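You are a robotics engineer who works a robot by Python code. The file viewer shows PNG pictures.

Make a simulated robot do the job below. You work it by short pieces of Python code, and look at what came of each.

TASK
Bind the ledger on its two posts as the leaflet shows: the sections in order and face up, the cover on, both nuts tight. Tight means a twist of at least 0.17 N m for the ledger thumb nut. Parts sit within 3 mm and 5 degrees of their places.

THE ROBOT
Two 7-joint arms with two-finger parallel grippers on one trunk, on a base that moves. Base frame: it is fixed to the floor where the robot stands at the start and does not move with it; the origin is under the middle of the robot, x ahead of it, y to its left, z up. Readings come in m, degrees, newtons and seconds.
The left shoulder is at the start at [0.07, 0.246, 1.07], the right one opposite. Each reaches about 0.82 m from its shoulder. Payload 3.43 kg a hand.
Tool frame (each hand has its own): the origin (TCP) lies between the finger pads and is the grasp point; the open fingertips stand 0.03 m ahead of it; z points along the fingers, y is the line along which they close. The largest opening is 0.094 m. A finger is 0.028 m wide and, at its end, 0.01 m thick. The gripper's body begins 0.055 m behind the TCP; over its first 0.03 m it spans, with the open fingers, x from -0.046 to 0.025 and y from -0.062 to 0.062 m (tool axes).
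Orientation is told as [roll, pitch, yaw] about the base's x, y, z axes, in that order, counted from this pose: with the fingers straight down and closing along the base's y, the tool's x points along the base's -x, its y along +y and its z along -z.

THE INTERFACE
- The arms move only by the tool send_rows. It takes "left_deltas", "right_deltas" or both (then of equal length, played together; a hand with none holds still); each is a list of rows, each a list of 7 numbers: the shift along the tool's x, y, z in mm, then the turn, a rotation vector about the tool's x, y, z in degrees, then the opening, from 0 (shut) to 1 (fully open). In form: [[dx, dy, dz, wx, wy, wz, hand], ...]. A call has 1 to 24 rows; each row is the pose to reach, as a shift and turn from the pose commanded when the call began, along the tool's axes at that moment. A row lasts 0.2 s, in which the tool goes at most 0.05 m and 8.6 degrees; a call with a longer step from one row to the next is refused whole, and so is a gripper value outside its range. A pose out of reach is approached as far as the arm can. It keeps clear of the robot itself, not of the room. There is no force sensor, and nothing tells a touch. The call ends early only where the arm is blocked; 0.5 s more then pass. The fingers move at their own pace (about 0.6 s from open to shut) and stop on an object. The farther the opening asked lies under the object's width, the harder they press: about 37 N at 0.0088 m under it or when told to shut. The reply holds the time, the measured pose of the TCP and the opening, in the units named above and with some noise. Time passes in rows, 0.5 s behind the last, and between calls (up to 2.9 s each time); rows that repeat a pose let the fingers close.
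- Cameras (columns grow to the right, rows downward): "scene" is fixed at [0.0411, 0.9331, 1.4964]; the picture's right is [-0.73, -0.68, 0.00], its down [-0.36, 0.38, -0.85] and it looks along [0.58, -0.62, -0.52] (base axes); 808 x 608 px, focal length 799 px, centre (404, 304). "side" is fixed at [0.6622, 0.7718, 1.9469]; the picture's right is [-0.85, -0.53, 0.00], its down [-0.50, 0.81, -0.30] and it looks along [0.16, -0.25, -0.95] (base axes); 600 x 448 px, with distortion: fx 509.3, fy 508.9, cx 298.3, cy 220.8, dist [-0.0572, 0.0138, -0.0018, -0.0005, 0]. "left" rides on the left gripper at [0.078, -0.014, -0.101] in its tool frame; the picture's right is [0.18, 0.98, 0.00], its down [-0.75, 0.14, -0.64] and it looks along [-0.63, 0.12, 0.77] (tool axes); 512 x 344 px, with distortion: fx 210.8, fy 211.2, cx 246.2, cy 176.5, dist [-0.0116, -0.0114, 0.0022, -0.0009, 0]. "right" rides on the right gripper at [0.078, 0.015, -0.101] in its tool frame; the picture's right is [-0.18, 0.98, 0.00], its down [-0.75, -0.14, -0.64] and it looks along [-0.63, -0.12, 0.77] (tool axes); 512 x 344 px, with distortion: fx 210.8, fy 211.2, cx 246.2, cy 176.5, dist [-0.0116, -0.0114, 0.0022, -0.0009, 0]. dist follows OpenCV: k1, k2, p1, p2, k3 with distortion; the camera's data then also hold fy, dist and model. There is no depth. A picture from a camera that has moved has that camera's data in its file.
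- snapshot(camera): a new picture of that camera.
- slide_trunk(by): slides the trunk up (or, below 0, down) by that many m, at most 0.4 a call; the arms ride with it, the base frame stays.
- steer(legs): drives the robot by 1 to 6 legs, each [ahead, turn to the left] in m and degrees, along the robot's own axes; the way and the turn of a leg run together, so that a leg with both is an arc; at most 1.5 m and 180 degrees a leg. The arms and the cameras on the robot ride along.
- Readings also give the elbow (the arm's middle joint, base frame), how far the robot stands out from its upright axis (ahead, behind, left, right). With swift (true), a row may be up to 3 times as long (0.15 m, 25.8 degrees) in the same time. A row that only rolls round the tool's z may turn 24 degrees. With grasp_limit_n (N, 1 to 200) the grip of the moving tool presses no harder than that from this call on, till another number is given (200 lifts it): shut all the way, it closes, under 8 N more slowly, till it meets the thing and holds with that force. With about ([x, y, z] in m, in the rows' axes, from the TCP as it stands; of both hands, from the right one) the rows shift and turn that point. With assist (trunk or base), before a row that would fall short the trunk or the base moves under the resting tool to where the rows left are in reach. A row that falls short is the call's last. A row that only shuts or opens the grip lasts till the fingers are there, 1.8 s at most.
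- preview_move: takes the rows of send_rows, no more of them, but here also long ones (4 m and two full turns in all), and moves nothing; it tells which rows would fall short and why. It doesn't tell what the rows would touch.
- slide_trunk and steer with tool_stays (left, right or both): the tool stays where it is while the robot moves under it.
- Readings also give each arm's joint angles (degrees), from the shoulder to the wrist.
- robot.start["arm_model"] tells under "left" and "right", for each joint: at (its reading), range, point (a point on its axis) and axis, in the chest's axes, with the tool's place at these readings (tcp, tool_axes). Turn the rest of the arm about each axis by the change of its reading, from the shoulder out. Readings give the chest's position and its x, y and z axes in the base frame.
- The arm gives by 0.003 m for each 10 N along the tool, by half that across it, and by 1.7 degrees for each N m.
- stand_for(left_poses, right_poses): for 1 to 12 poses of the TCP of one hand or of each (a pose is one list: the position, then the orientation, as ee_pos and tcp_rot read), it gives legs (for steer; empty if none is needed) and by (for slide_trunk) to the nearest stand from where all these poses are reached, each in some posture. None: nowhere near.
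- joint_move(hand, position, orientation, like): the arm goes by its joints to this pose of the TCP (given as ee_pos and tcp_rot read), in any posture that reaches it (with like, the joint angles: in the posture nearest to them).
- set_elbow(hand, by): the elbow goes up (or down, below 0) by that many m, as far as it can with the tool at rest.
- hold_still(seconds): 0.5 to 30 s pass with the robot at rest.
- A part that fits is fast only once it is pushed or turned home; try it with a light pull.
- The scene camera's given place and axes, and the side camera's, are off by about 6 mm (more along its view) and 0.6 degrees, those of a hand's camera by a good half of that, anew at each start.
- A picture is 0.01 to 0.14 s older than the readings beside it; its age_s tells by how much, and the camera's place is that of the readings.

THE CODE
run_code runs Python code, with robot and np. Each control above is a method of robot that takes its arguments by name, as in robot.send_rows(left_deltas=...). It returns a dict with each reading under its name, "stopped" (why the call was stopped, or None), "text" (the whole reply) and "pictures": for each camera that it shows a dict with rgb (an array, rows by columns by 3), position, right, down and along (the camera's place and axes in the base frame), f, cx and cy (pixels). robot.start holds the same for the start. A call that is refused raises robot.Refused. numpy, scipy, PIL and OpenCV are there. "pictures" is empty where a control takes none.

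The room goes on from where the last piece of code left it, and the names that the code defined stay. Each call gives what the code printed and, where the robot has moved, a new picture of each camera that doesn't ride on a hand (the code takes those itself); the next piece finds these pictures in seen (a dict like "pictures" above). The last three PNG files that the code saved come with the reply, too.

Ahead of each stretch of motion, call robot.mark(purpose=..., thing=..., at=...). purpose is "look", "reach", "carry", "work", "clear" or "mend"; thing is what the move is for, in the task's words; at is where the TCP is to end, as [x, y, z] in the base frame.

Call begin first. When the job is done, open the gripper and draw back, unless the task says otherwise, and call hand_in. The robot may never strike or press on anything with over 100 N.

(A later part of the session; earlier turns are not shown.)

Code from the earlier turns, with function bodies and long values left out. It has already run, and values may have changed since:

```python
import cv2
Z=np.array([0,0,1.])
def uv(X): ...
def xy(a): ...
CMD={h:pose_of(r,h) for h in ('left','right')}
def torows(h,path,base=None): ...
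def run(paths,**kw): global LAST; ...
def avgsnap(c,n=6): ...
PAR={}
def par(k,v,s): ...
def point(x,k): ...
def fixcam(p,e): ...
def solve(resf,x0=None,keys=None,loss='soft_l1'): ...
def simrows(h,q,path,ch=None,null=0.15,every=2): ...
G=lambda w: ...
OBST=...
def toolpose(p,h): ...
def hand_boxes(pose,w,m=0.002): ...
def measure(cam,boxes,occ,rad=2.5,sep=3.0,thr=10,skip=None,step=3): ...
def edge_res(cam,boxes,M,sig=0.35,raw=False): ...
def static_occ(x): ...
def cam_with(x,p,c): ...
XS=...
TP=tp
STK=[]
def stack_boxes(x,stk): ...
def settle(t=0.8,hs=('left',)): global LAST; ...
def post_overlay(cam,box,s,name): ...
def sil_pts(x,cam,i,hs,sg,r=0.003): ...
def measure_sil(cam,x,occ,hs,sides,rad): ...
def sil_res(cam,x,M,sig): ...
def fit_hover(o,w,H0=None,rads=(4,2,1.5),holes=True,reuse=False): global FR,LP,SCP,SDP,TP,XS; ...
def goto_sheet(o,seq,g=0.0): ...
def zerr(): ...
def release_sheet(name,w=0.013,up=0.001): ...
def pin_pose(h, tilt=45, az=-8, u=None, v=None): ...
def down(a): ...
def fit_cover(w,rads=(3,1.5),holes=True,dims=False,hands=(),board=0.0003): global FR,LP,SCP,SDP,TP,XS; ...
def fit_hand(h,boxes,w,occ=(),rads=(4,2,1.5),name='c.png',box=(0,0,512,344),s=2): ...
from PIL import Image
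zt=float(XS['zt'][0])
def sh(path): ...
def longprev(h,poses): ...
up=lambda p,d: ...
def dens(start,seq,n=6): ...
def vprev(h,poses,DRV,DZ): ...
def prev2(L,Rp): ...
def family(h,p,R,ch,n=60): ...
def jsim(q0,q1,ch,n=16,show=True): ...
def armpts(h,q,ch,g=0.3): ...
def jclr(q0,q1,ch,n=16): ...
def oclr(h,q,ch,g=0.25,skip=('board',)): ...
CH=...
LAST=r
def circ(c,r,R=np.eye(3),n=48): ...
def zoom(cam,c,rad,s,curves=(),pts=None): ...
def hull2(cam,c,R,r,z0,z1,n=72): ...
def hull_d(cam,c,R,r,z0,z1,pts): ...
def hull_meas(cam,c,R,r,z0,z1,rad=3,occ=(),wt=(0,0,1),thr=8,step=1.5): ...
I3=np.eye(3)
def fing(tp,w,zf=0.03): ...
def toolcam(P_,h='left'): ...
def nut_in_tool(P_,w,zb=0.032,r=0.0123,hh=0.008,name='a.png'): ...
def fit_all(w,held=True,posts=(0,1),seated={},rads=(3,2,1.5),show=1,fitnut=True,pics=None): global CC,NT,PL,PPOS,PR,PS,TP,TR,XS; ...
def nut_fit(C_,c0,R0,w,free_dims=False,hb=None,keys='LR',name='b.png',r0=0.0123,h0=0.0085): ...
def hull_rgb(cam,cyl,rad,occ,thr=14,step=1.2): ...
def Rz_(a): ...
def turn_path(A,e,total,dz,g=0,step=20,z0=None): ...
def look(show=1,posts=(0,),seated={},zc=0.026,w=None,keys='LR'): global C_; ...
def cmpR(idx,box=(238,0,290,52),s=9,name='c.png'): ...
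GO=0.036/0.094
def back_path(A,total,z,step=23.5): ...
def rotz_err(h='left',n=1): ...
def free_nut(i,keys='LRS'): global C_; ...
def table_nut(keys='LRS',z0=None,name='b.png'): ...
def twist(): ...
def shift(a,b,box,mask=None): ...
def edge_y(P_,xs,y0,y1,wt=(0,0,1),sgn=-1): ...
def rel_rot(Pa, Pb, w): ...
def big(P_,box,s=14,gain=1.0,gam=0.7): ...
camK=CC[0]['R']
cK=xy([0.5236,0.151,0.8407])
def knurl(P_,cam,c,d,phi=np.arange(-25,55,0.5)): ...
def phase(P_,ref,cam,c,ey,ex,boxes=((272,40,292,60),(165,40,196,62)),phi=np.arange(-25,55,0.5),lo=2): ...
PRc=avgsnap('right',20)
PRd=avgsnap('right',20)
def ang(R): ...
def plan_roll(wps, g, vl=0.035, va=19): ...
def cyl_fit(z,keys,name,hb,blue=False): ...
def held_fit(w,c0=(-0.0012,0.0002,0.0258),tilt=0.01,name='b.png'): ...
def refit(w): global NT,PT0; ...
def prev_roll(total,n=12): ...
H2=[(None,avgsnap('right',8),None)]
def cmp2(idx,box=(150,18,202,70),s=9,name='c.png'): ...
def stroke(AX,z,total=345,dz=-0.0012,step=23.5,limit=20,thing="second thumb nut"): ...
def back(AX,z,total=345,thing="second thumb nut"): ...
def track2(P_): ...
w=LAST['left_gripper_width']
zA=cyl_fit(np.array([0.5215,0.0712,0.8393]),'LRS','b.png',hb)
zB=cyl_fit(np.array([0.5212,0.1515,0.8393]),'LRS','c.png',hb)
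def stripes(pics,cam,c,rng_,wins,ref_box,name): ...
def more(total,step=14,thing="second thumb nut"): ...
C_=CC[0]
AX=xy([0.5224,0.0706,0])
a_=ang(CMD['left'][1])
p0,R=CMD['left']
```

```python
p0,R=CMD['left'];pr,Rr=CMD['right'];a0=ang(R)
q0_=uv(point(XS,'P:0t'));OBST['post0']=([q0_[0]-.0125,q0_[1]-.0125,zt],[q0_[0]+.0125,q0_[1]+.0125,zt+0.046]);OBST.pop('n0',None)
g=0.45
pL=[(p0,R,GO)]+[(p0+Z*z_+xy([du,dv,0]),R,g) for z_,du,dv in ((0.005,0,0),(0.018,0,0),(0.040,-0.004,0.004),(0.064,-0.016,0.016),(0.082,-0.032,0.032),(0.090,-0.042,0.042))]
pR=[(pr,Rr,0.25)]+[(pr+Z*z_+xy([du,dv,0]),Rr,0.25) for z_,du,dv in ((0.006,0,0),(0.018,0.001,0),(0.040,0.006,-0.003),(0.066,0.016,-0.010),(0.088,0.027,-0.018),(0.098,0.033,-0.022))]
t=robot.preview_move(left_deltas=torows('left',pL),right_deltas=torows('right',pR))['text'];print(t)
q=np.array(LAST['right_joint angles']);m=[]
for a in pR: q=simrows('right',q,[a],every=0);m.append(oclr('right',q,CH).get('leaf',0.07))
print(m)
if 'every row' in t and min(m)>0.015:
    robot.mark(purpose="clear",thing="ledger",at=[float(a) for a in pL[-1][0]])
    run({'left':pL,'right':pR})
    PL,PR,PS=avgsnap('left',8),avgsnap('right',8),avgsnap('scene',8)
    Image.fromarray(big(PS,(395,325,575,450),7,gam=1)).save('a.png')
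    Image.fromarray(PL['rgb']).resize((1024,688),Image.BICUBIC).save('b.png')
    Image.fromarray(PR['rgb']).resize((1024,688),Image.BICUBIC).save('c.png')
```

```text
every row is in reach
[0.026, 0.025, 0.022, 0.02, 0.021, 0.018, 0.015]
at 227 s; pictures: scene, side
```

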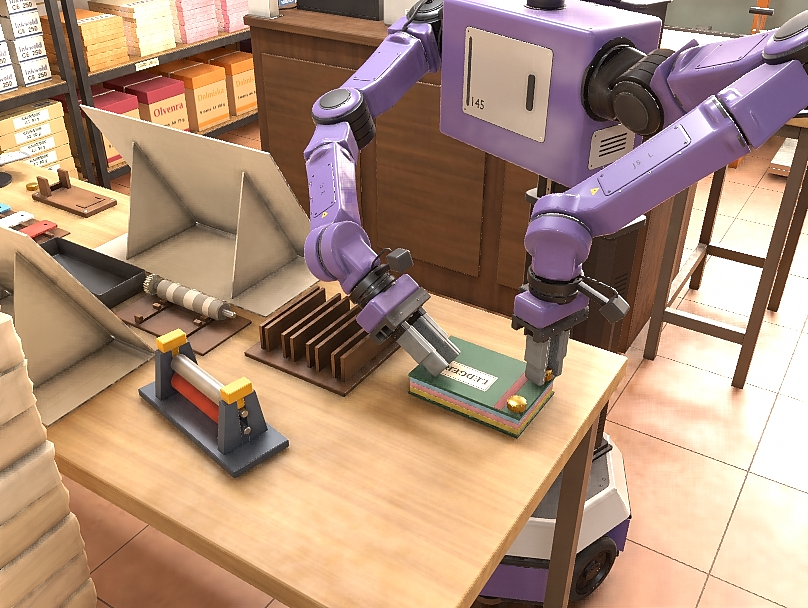

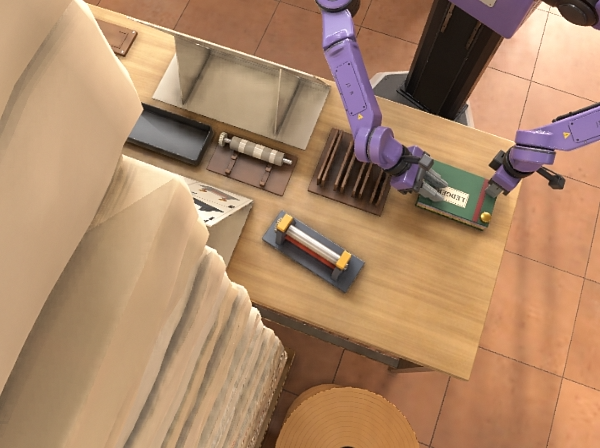

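```python
pL=[(p0,R,GO)]+[(p0+Z*z_+xy([du,dv,0]),R,g_) for z_,du,dv,g_ in ((0.005,0,0,GO),(0.018,0,0,0.45),(0.040,-0.004,0.004,0.6),(0.064,-0.016,0.016,0.8),(0.082,-0.032,0.032,1),(0.090,-0.042,0.042,1))]
pR=[(pr,Rr,0.25)]+[(pr+Z*z_+xy([du,dv,0]),Rr,g_) for z_,du,dv,g_ in ((0.007,0,0,0.25),(0.020,0,0,0.25),(0.045,-0.001,-0.004,0.5),(0.075,-0.003,-0.014,0.8),(0.100,-0.005,-0.026,1),(0.112,-0.006,-0.032,1))]
t=robot.preview_move(left_deltas=torows('left',pL),right_deltas=torows('right',pR))['text'];print(t)
q=np.array(LAST['right_joint angles']);m=[]
for a in pR: q=simrows('right',q,[a],every=0);m.append(oclr('right',q,CH).get('leaf',0.07))
print(m)
if 'every row' in t and min(m)>0.018:
    robot.mark(purpose="clear",thing="ledger",at=[float(a) for a in pL[-1][0]])
    run({'left':pL,'right':pR})
    PL,PR,PS=avgsnap('left',8),avgsnap('right',8),avgsnap('scene',8)
    Image.fromarray(big(PS,(395,325,575,450),7,gam=1)).save('a.png')
    Image.fromarray(PL['rgb']).resize((1024,688),Image.BICUBIC).save('b.png')
    Image.fromarray(PR['rgb']).resize((1024,688),Image.BICUBIC).save('c.png')
```

```text
every row is in reach
[0.027, 0.025, 0.023, 0.025, 0.028, 0.038, 0.041]
left uv [0.4816 0.1107 0.9556] err mm [ 1.2 -1.9 -0.7] rot err [ 0.09 -0.03 -0.1 ] w 0.0941 q [169.7, 34.2, -17.7, 123.2, -30.6, -50.2, -67.9] elbow [ 0.39 -0.12  1.37]
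right uv [0.6569 0.0981 0.9714] err mm [ 2.8 -3.4  1. ] rot err [-0.    0.1   0.07] w 0.0937 q [79.9, 0.9, 91.0, 72.6, 108.2, 56.9, -71.9] elbow [ 1.06 -0.13  1.1 ]
t 230.3 stopped None chest [ 0.7307 -0.3868  1.1503] ["left joints allow a turn about the tool's z of: [100.0, -270.0]", "right joints allow a turn about the tool's z of: [260.0, -100.0]"]
at 230 s; pictures: scene, side, a.png, b.png, c.png
```

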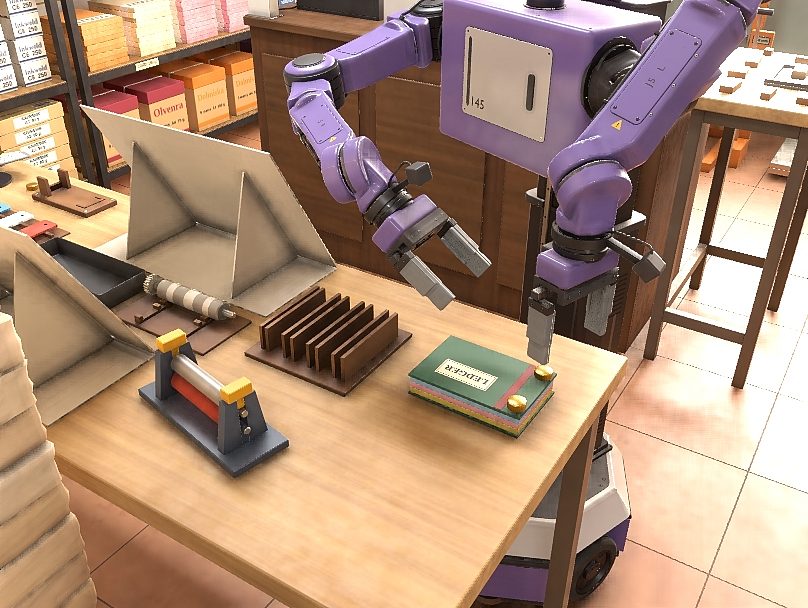

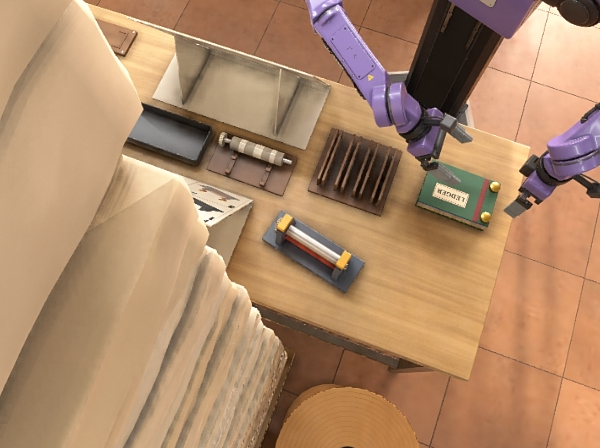

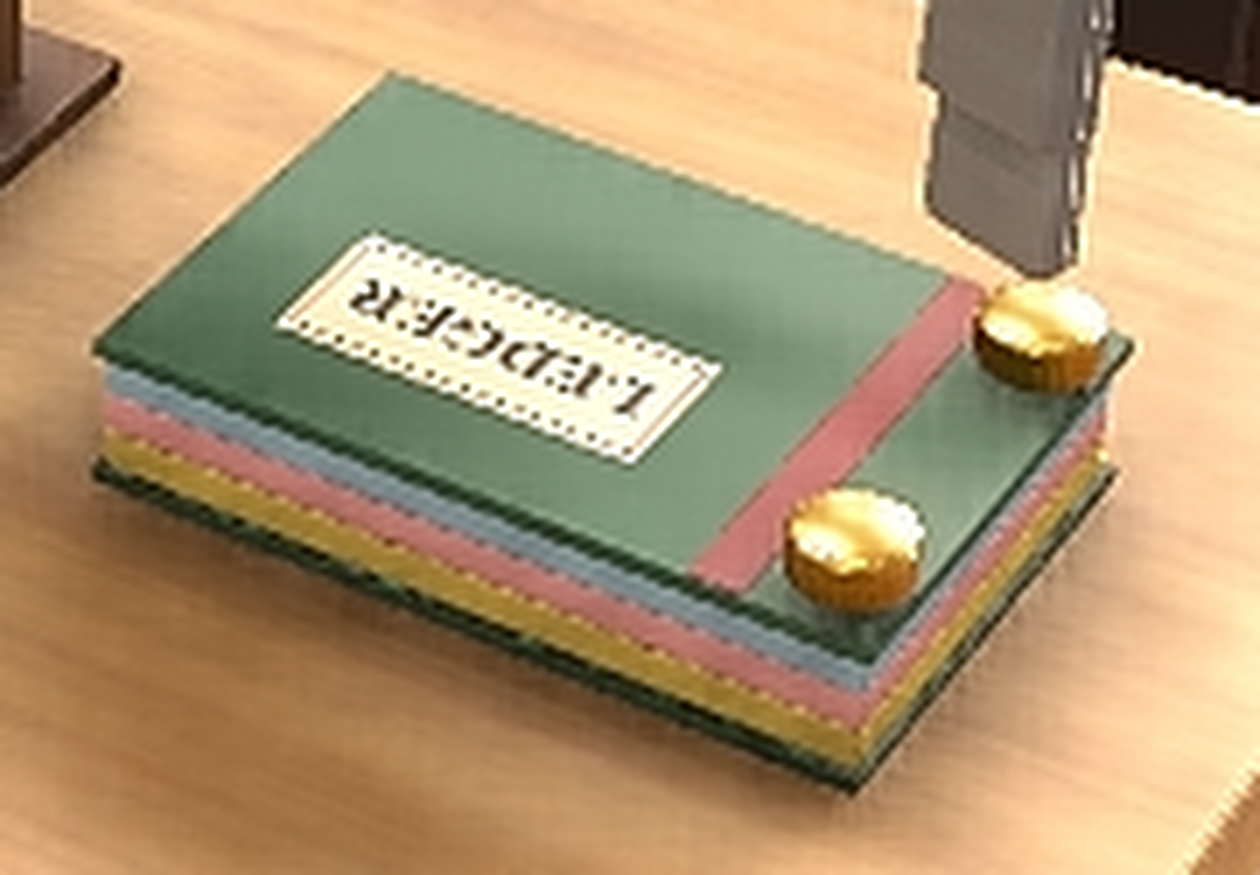

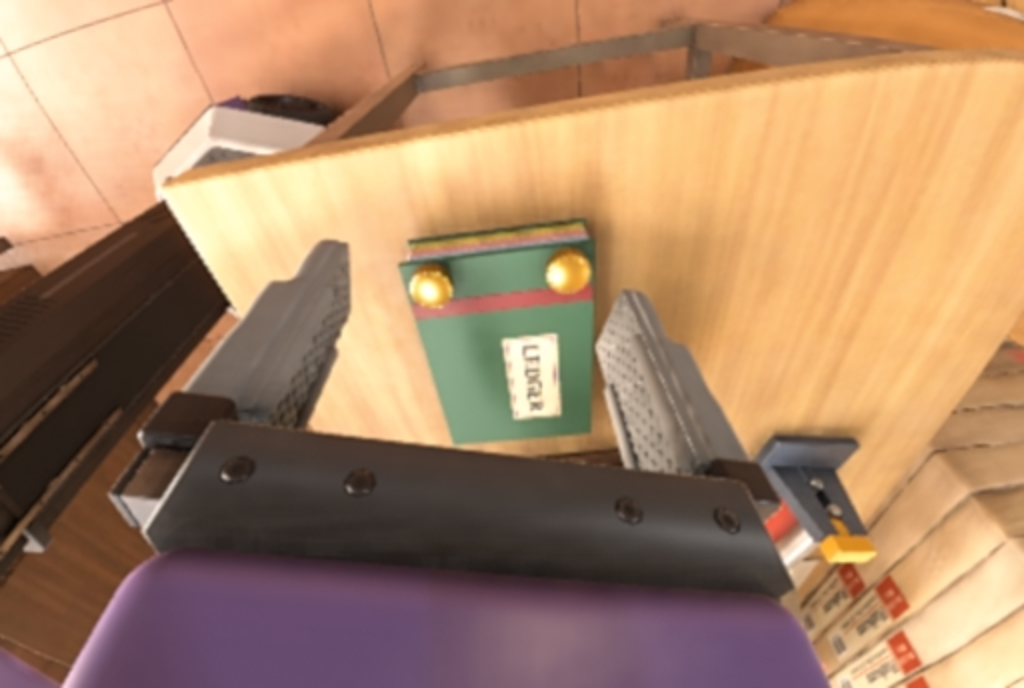

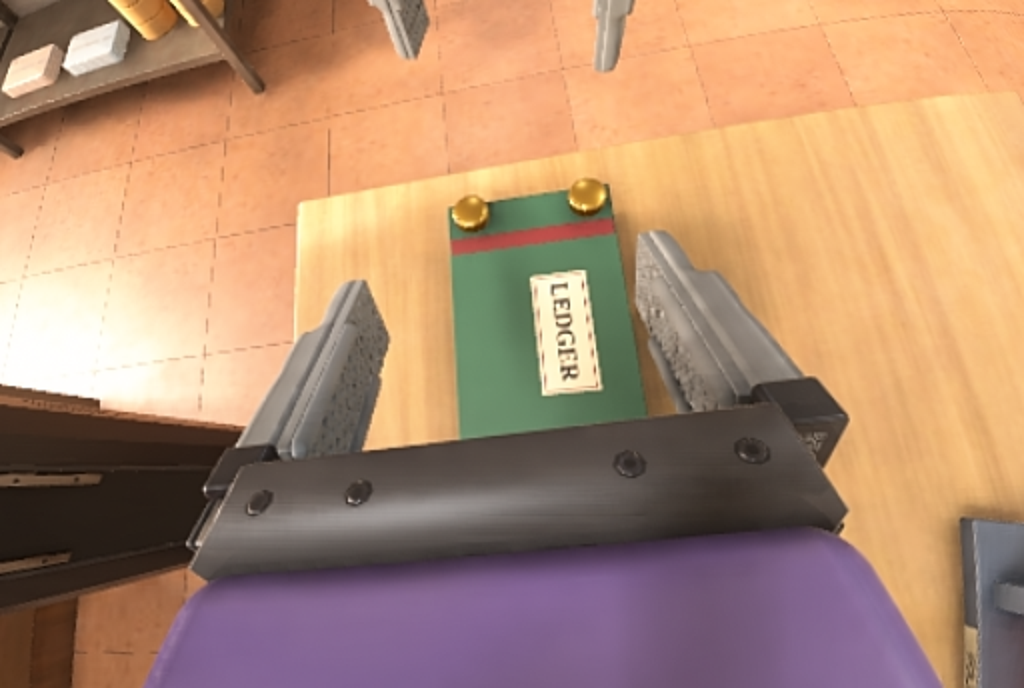

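```python
x=dict(XS);x['B'][:3]=[0.5098,0.1115,0.004];SDP=avgsnap('side',5);B0=x['B'].copy()
par('pl',np.zeros(6),[.003]*3+[.002]*3);par('pr',np.zeros(6),[.003]*3+[.002]*3);par('dB',np.zeros(3),[.003,.003,.02])
for o in STK: par('s_'+o,np.zeros(3),[.0015,.0015,.02]);x['s_'+o]=np.zeros(3)
for k in ('pl','pr','dB'): x[k]=PAR[k][0].copy()
def st(x):
    x=dict(x);b=B0.copy();b[:3]+=x['dB'];x['B']=b
    return x,toolpose(fixcam(PL,x['pl']),'left'),toolpose(fixcam(PR,x['pr']),'right'),{'L':fixcam(PL,x['cam_left']+x['pl']),'R':fixcam(PR,x['cam_right']+x['pr']),'S':cam_with(x,PS,'scene'),'D':cam_with(x,SDP,'side')},stack_boxes(x,STK)
for it,rad in enumerate((3,2,1.5,1.5)):
    xx,tl,tr,C_,B=st(x);hb=hand_boxes(tl,0.094,0.002)+hand_boxes(tr,0.094,0.002);nb=[(point(xx,'P:%dt'%i),I3,np.array([.014,.014,.008])) for i in (0,1)]
    MN={k:measure(c,B,static_occ(xx)+hb+nb,rad=min(rad,2) if k in 'SD' else rad,sep=2.0,step=2) for k,c in C_.items()}
    def res(x):
        xx,tl,tr,C_,B=st(x);return np.concatenate([edge_res(C_[k],B,MN[k],0.35 if it else 1.2) for k in MN])
    x,SD=solve(res,x,keys=['pl','pr','dB']+['s_'+o for o in STK])
xx,TP,TR,C_,B=st(x)
print('board',xx['B'][:3])
for o in STK: print(o,'mm',(x['s_'+o][:2]*1000).round(1),'deg',np.degrees(x['s_'+o][2]).round(2))
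for i in (0,1):
    pt=uv(point(xx,'P:%dt'%i));z=cyl_fit(np.array([pt[0],pt[1],0.8393]),'LRS','b.png',hb);print('nut',i,'off post mm',((z-pt)[:2]*1000).round(1),'centre over cover',round((z[2]-zt-0.0344)*1000,1))
s0=robot.start['pictures']['scene']['rgb'];Image.fromarray(np.hstack([s0,PS['rgb']])).save('a.png')
Image.fromarray(np.hstack([robot.start['pictures']['side']['rgb'],SDP['rgb']])).save('c.png')
```

```text
board [ 0.5094  0.1109 -0.0023]
y mm [0. 0.] deg 0.0
p mm [-0.  0.] deg 0.0
b mm [-0. -0.] deg -0.0
g mm [-0.1 -0.2] deg -0.34
LRS [0.5213 0.0713 0.8394] {'L': 52, 'R': 46, 'S': 32} 1.07
nut 0 off post mm [-1.   0.5] centre over cover 6.4
LRS [0.5226 0.1518 0.8402] {'L': 59, 'R': 46, 'S': 50} 0.82
nut 1 off post mm [0.1 0.9] centre over cover 7.2
at 230 s; pictures: b.png, a.png, c.png
```

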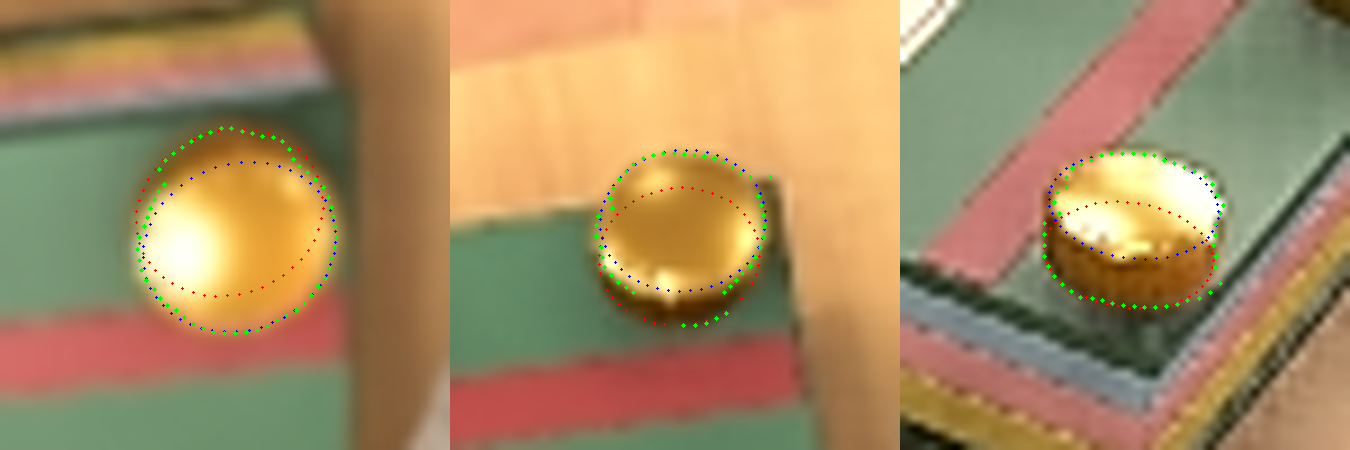

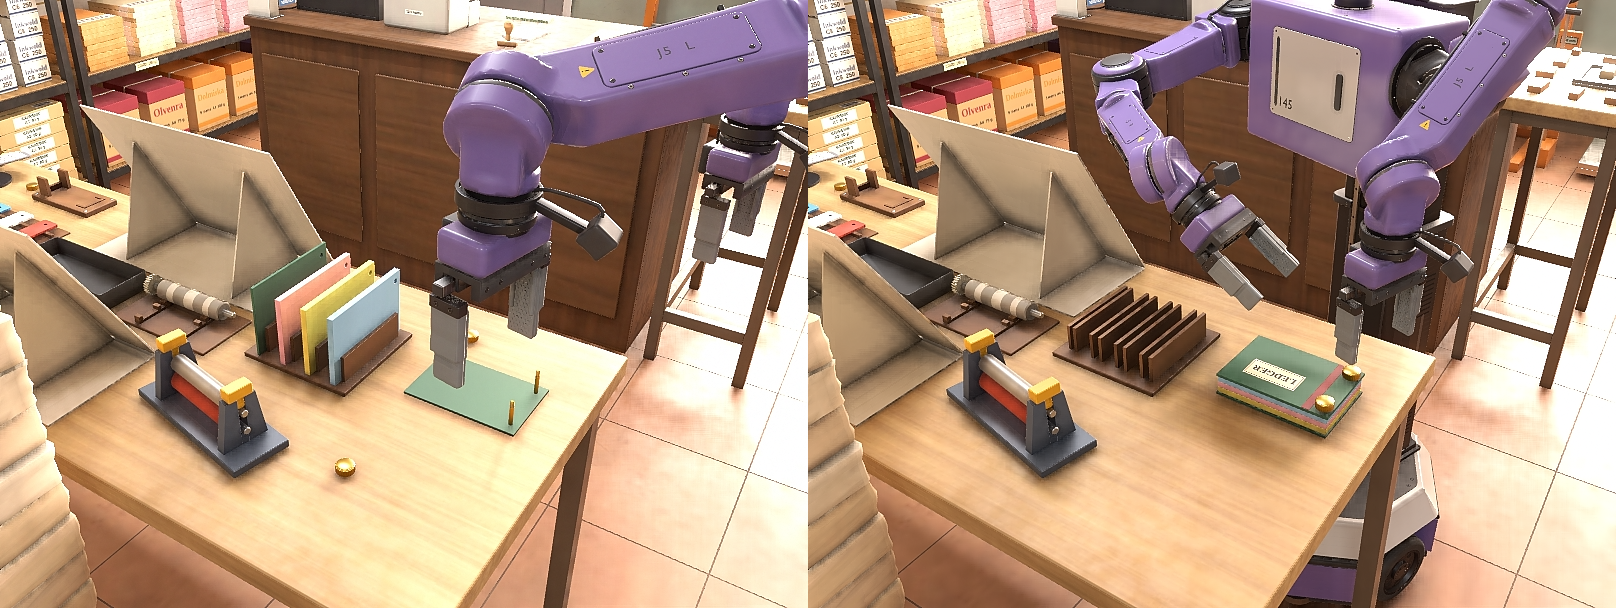

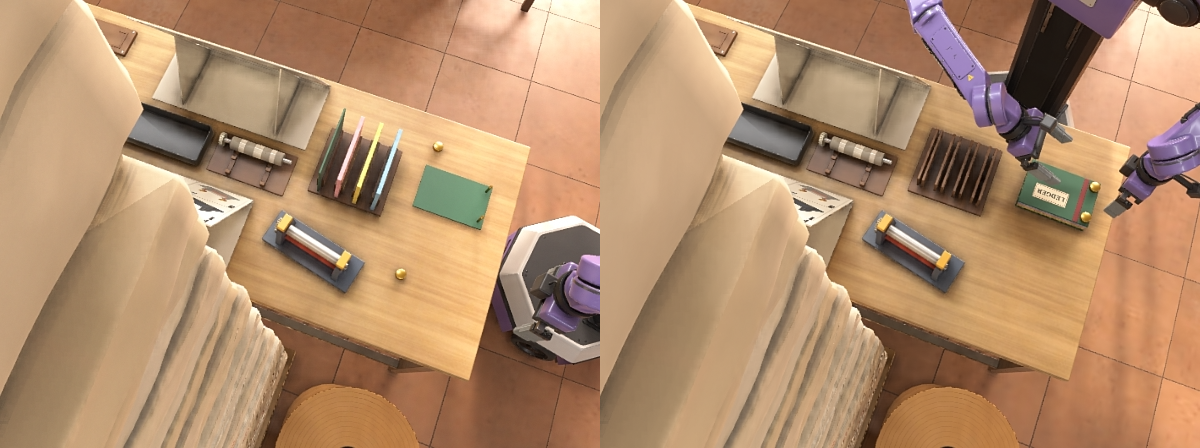

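```python
ref=H2[0][1]
for i,H_ in enumerate(H2):
    P_=H_[1]
    sn=shift(ref,P_,(250,9,272,20));sc=shift(ref,P_,(250,42,280,58));sl=shift(ref,P_,(222,76,266,92))
    top=np.mean([edge_y(P_,xs,7,19,(0,0.5,1)) for xs in ((259,262),(262,265),(265,268))]);bot=np.mean([edge_y(P_,xs,36,46,(1,-1,0)) for xs in ((256,260),(260,264),(264,268))])
    st1=np.mean([edge_y(P_,(x_,x_+4),42,52,(-1,1,0)) for x_ in (256,260,264,268)]);st2=np.mean([edge_y(P_,(x_,x_+4),52,62,(1,-1,0)) for x_ in (256,260,264,268)])
    print(i,'nut top-stripe %.2f  nut bottom-stripe %.2f'%((st1+st2)/2-top,(st1+st2)/2-bot),'shifts',sn.round(2),sc.round(2),sl.round(2))
stripes([H_[1] for H_ in H2],CC[0]['R'],xy(zB+[0.0003,0.0004,0]),(-60,60),((-45,-10),(-20,15),(5,40)),(245,10,285,45),'b.png')
Image.fromarray(np.hstack([big(H2[i][1],(238,4,290,62),9) for i in (0,4,10)])).save('a.png')
```

```text
0 nut top-stripe 37.85  nut bottom-stripe 8.93 shifts [-0. -0.] [ 0. -0.] [0. 0.]
1 nut top-stripe 37.93  nut bottom-stripe 9.00 shifts [ 0.33 -0.13] [-0.5   0.08] [ 0.13 -0.03]
2 nut top-stripe 38.08  nut bottom-stripe 8.93 shifts [ 0.06 -0.24] [-1.18  0.05] [-0.17 -0.14]
3 nut top-stripe 37.70  nut bottom-stripe 8.91 shifts [-0.95 -0.58] [-3.41 -0.22] [-1.14 -0.75]
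4 nut top-stripe 37.69  nut bottom-stripe 8.97 shifts [-0.9  -0.22] [-2.02 -0.04] [-1.19 -0.16]
5 nut top-stripe 37.64  nut bottom-stripe 8.86 shifts [-1.01 -0.48] [-3.32 -0.13] [-1.22 -0.53]
6 nut top-stripe 37.58  nut bottom-stripe 8.91 shifts [-1.07 -0.36] [-3.21 -0.09] [-1.24 -0.44]
7 nut top-stripe 37.81  nut bottom-stripe 8.87 shifts [-0.35 -0.12] [-0.78 -0.08] [-0.98 -0.05]
8 nut top-stripe 37.88  nut bottom-stripe 8.91 shifts [-0.02  0.12] [-1.76  0.45] [-0.29  0.17]
9 nut top-stripe 37.95  nut bottom-stripe 9.01 shifts [0.19 0.65] [-2.24  1.06] [-1.19  0.53]
10 nut top-stripe 37.97  nut bottom-stripe 9.00 shifts [0.46 0.67] [-2.1   1.17] [-1.1   0.57]
[-0.  0.] [(0.02, -61), (0.024, -90), (0.026, -124)]
[ 0.31 -0.08] [(0.032, -40), (0.028, -86), (0.023, 158)]
[ 0.04 -0.17] [(0.043, -60), (0.023, -80), (0.028, -75)]
[-1.08 -0.61] [(0.042, -55), (0.024, -77), (0.017, -137)]
[-1.   -0.21] [(0.044, -39), (0.037, -85), (0.018, -118)]
[-1.11 -0.41] [(0.038, -64), (0.021, -115), (0.023, -151)]
[-1.15 -0.33] [(0.044, -64), (0.009, -133), (0.019, -149)]
[-0.4  -0.08] [(0.036, -85), (0.062, -70), (0.009, 149)]
[-0.17  0.18] [(0.022, -91), (0.021, -81), (0.016, -156)]
[0.11 0.71] [(0.042, -44), (0.055, -40), (0.021, -152)]
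[0.34 0.72] [(0.038, -11), (0.042, -37), (0.032, -128)]
at 230 s; pictures: b.png, a.png
```

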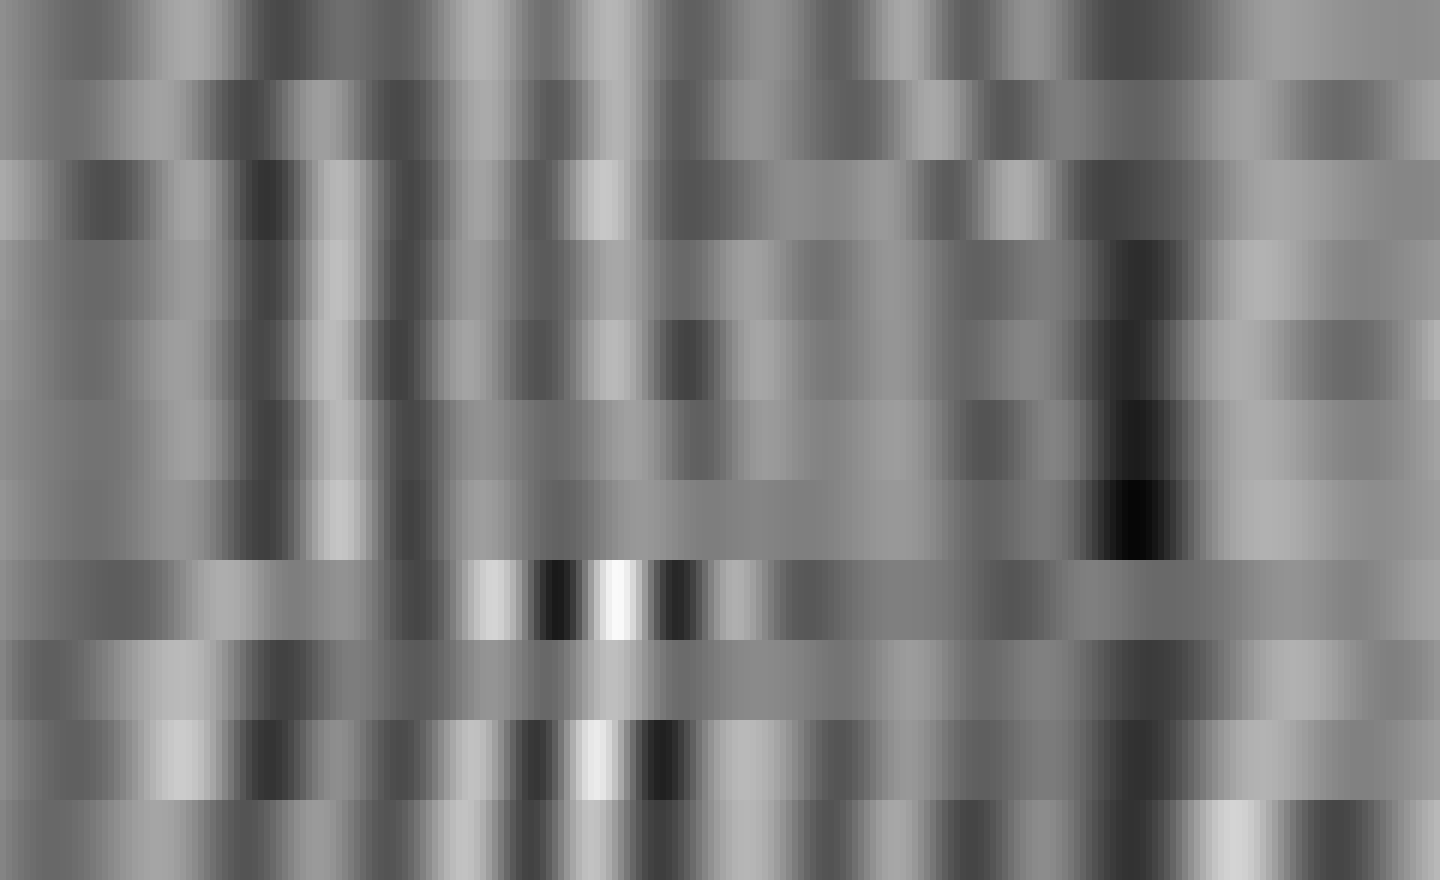

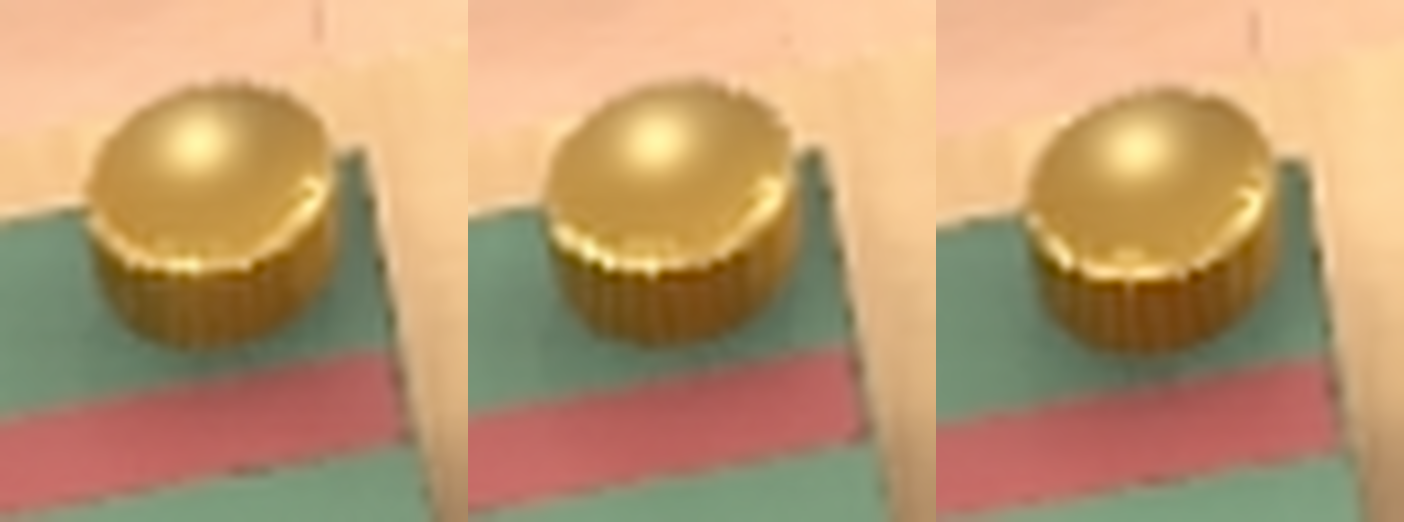

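Request:
hand_in()

```text
Handed in.
```

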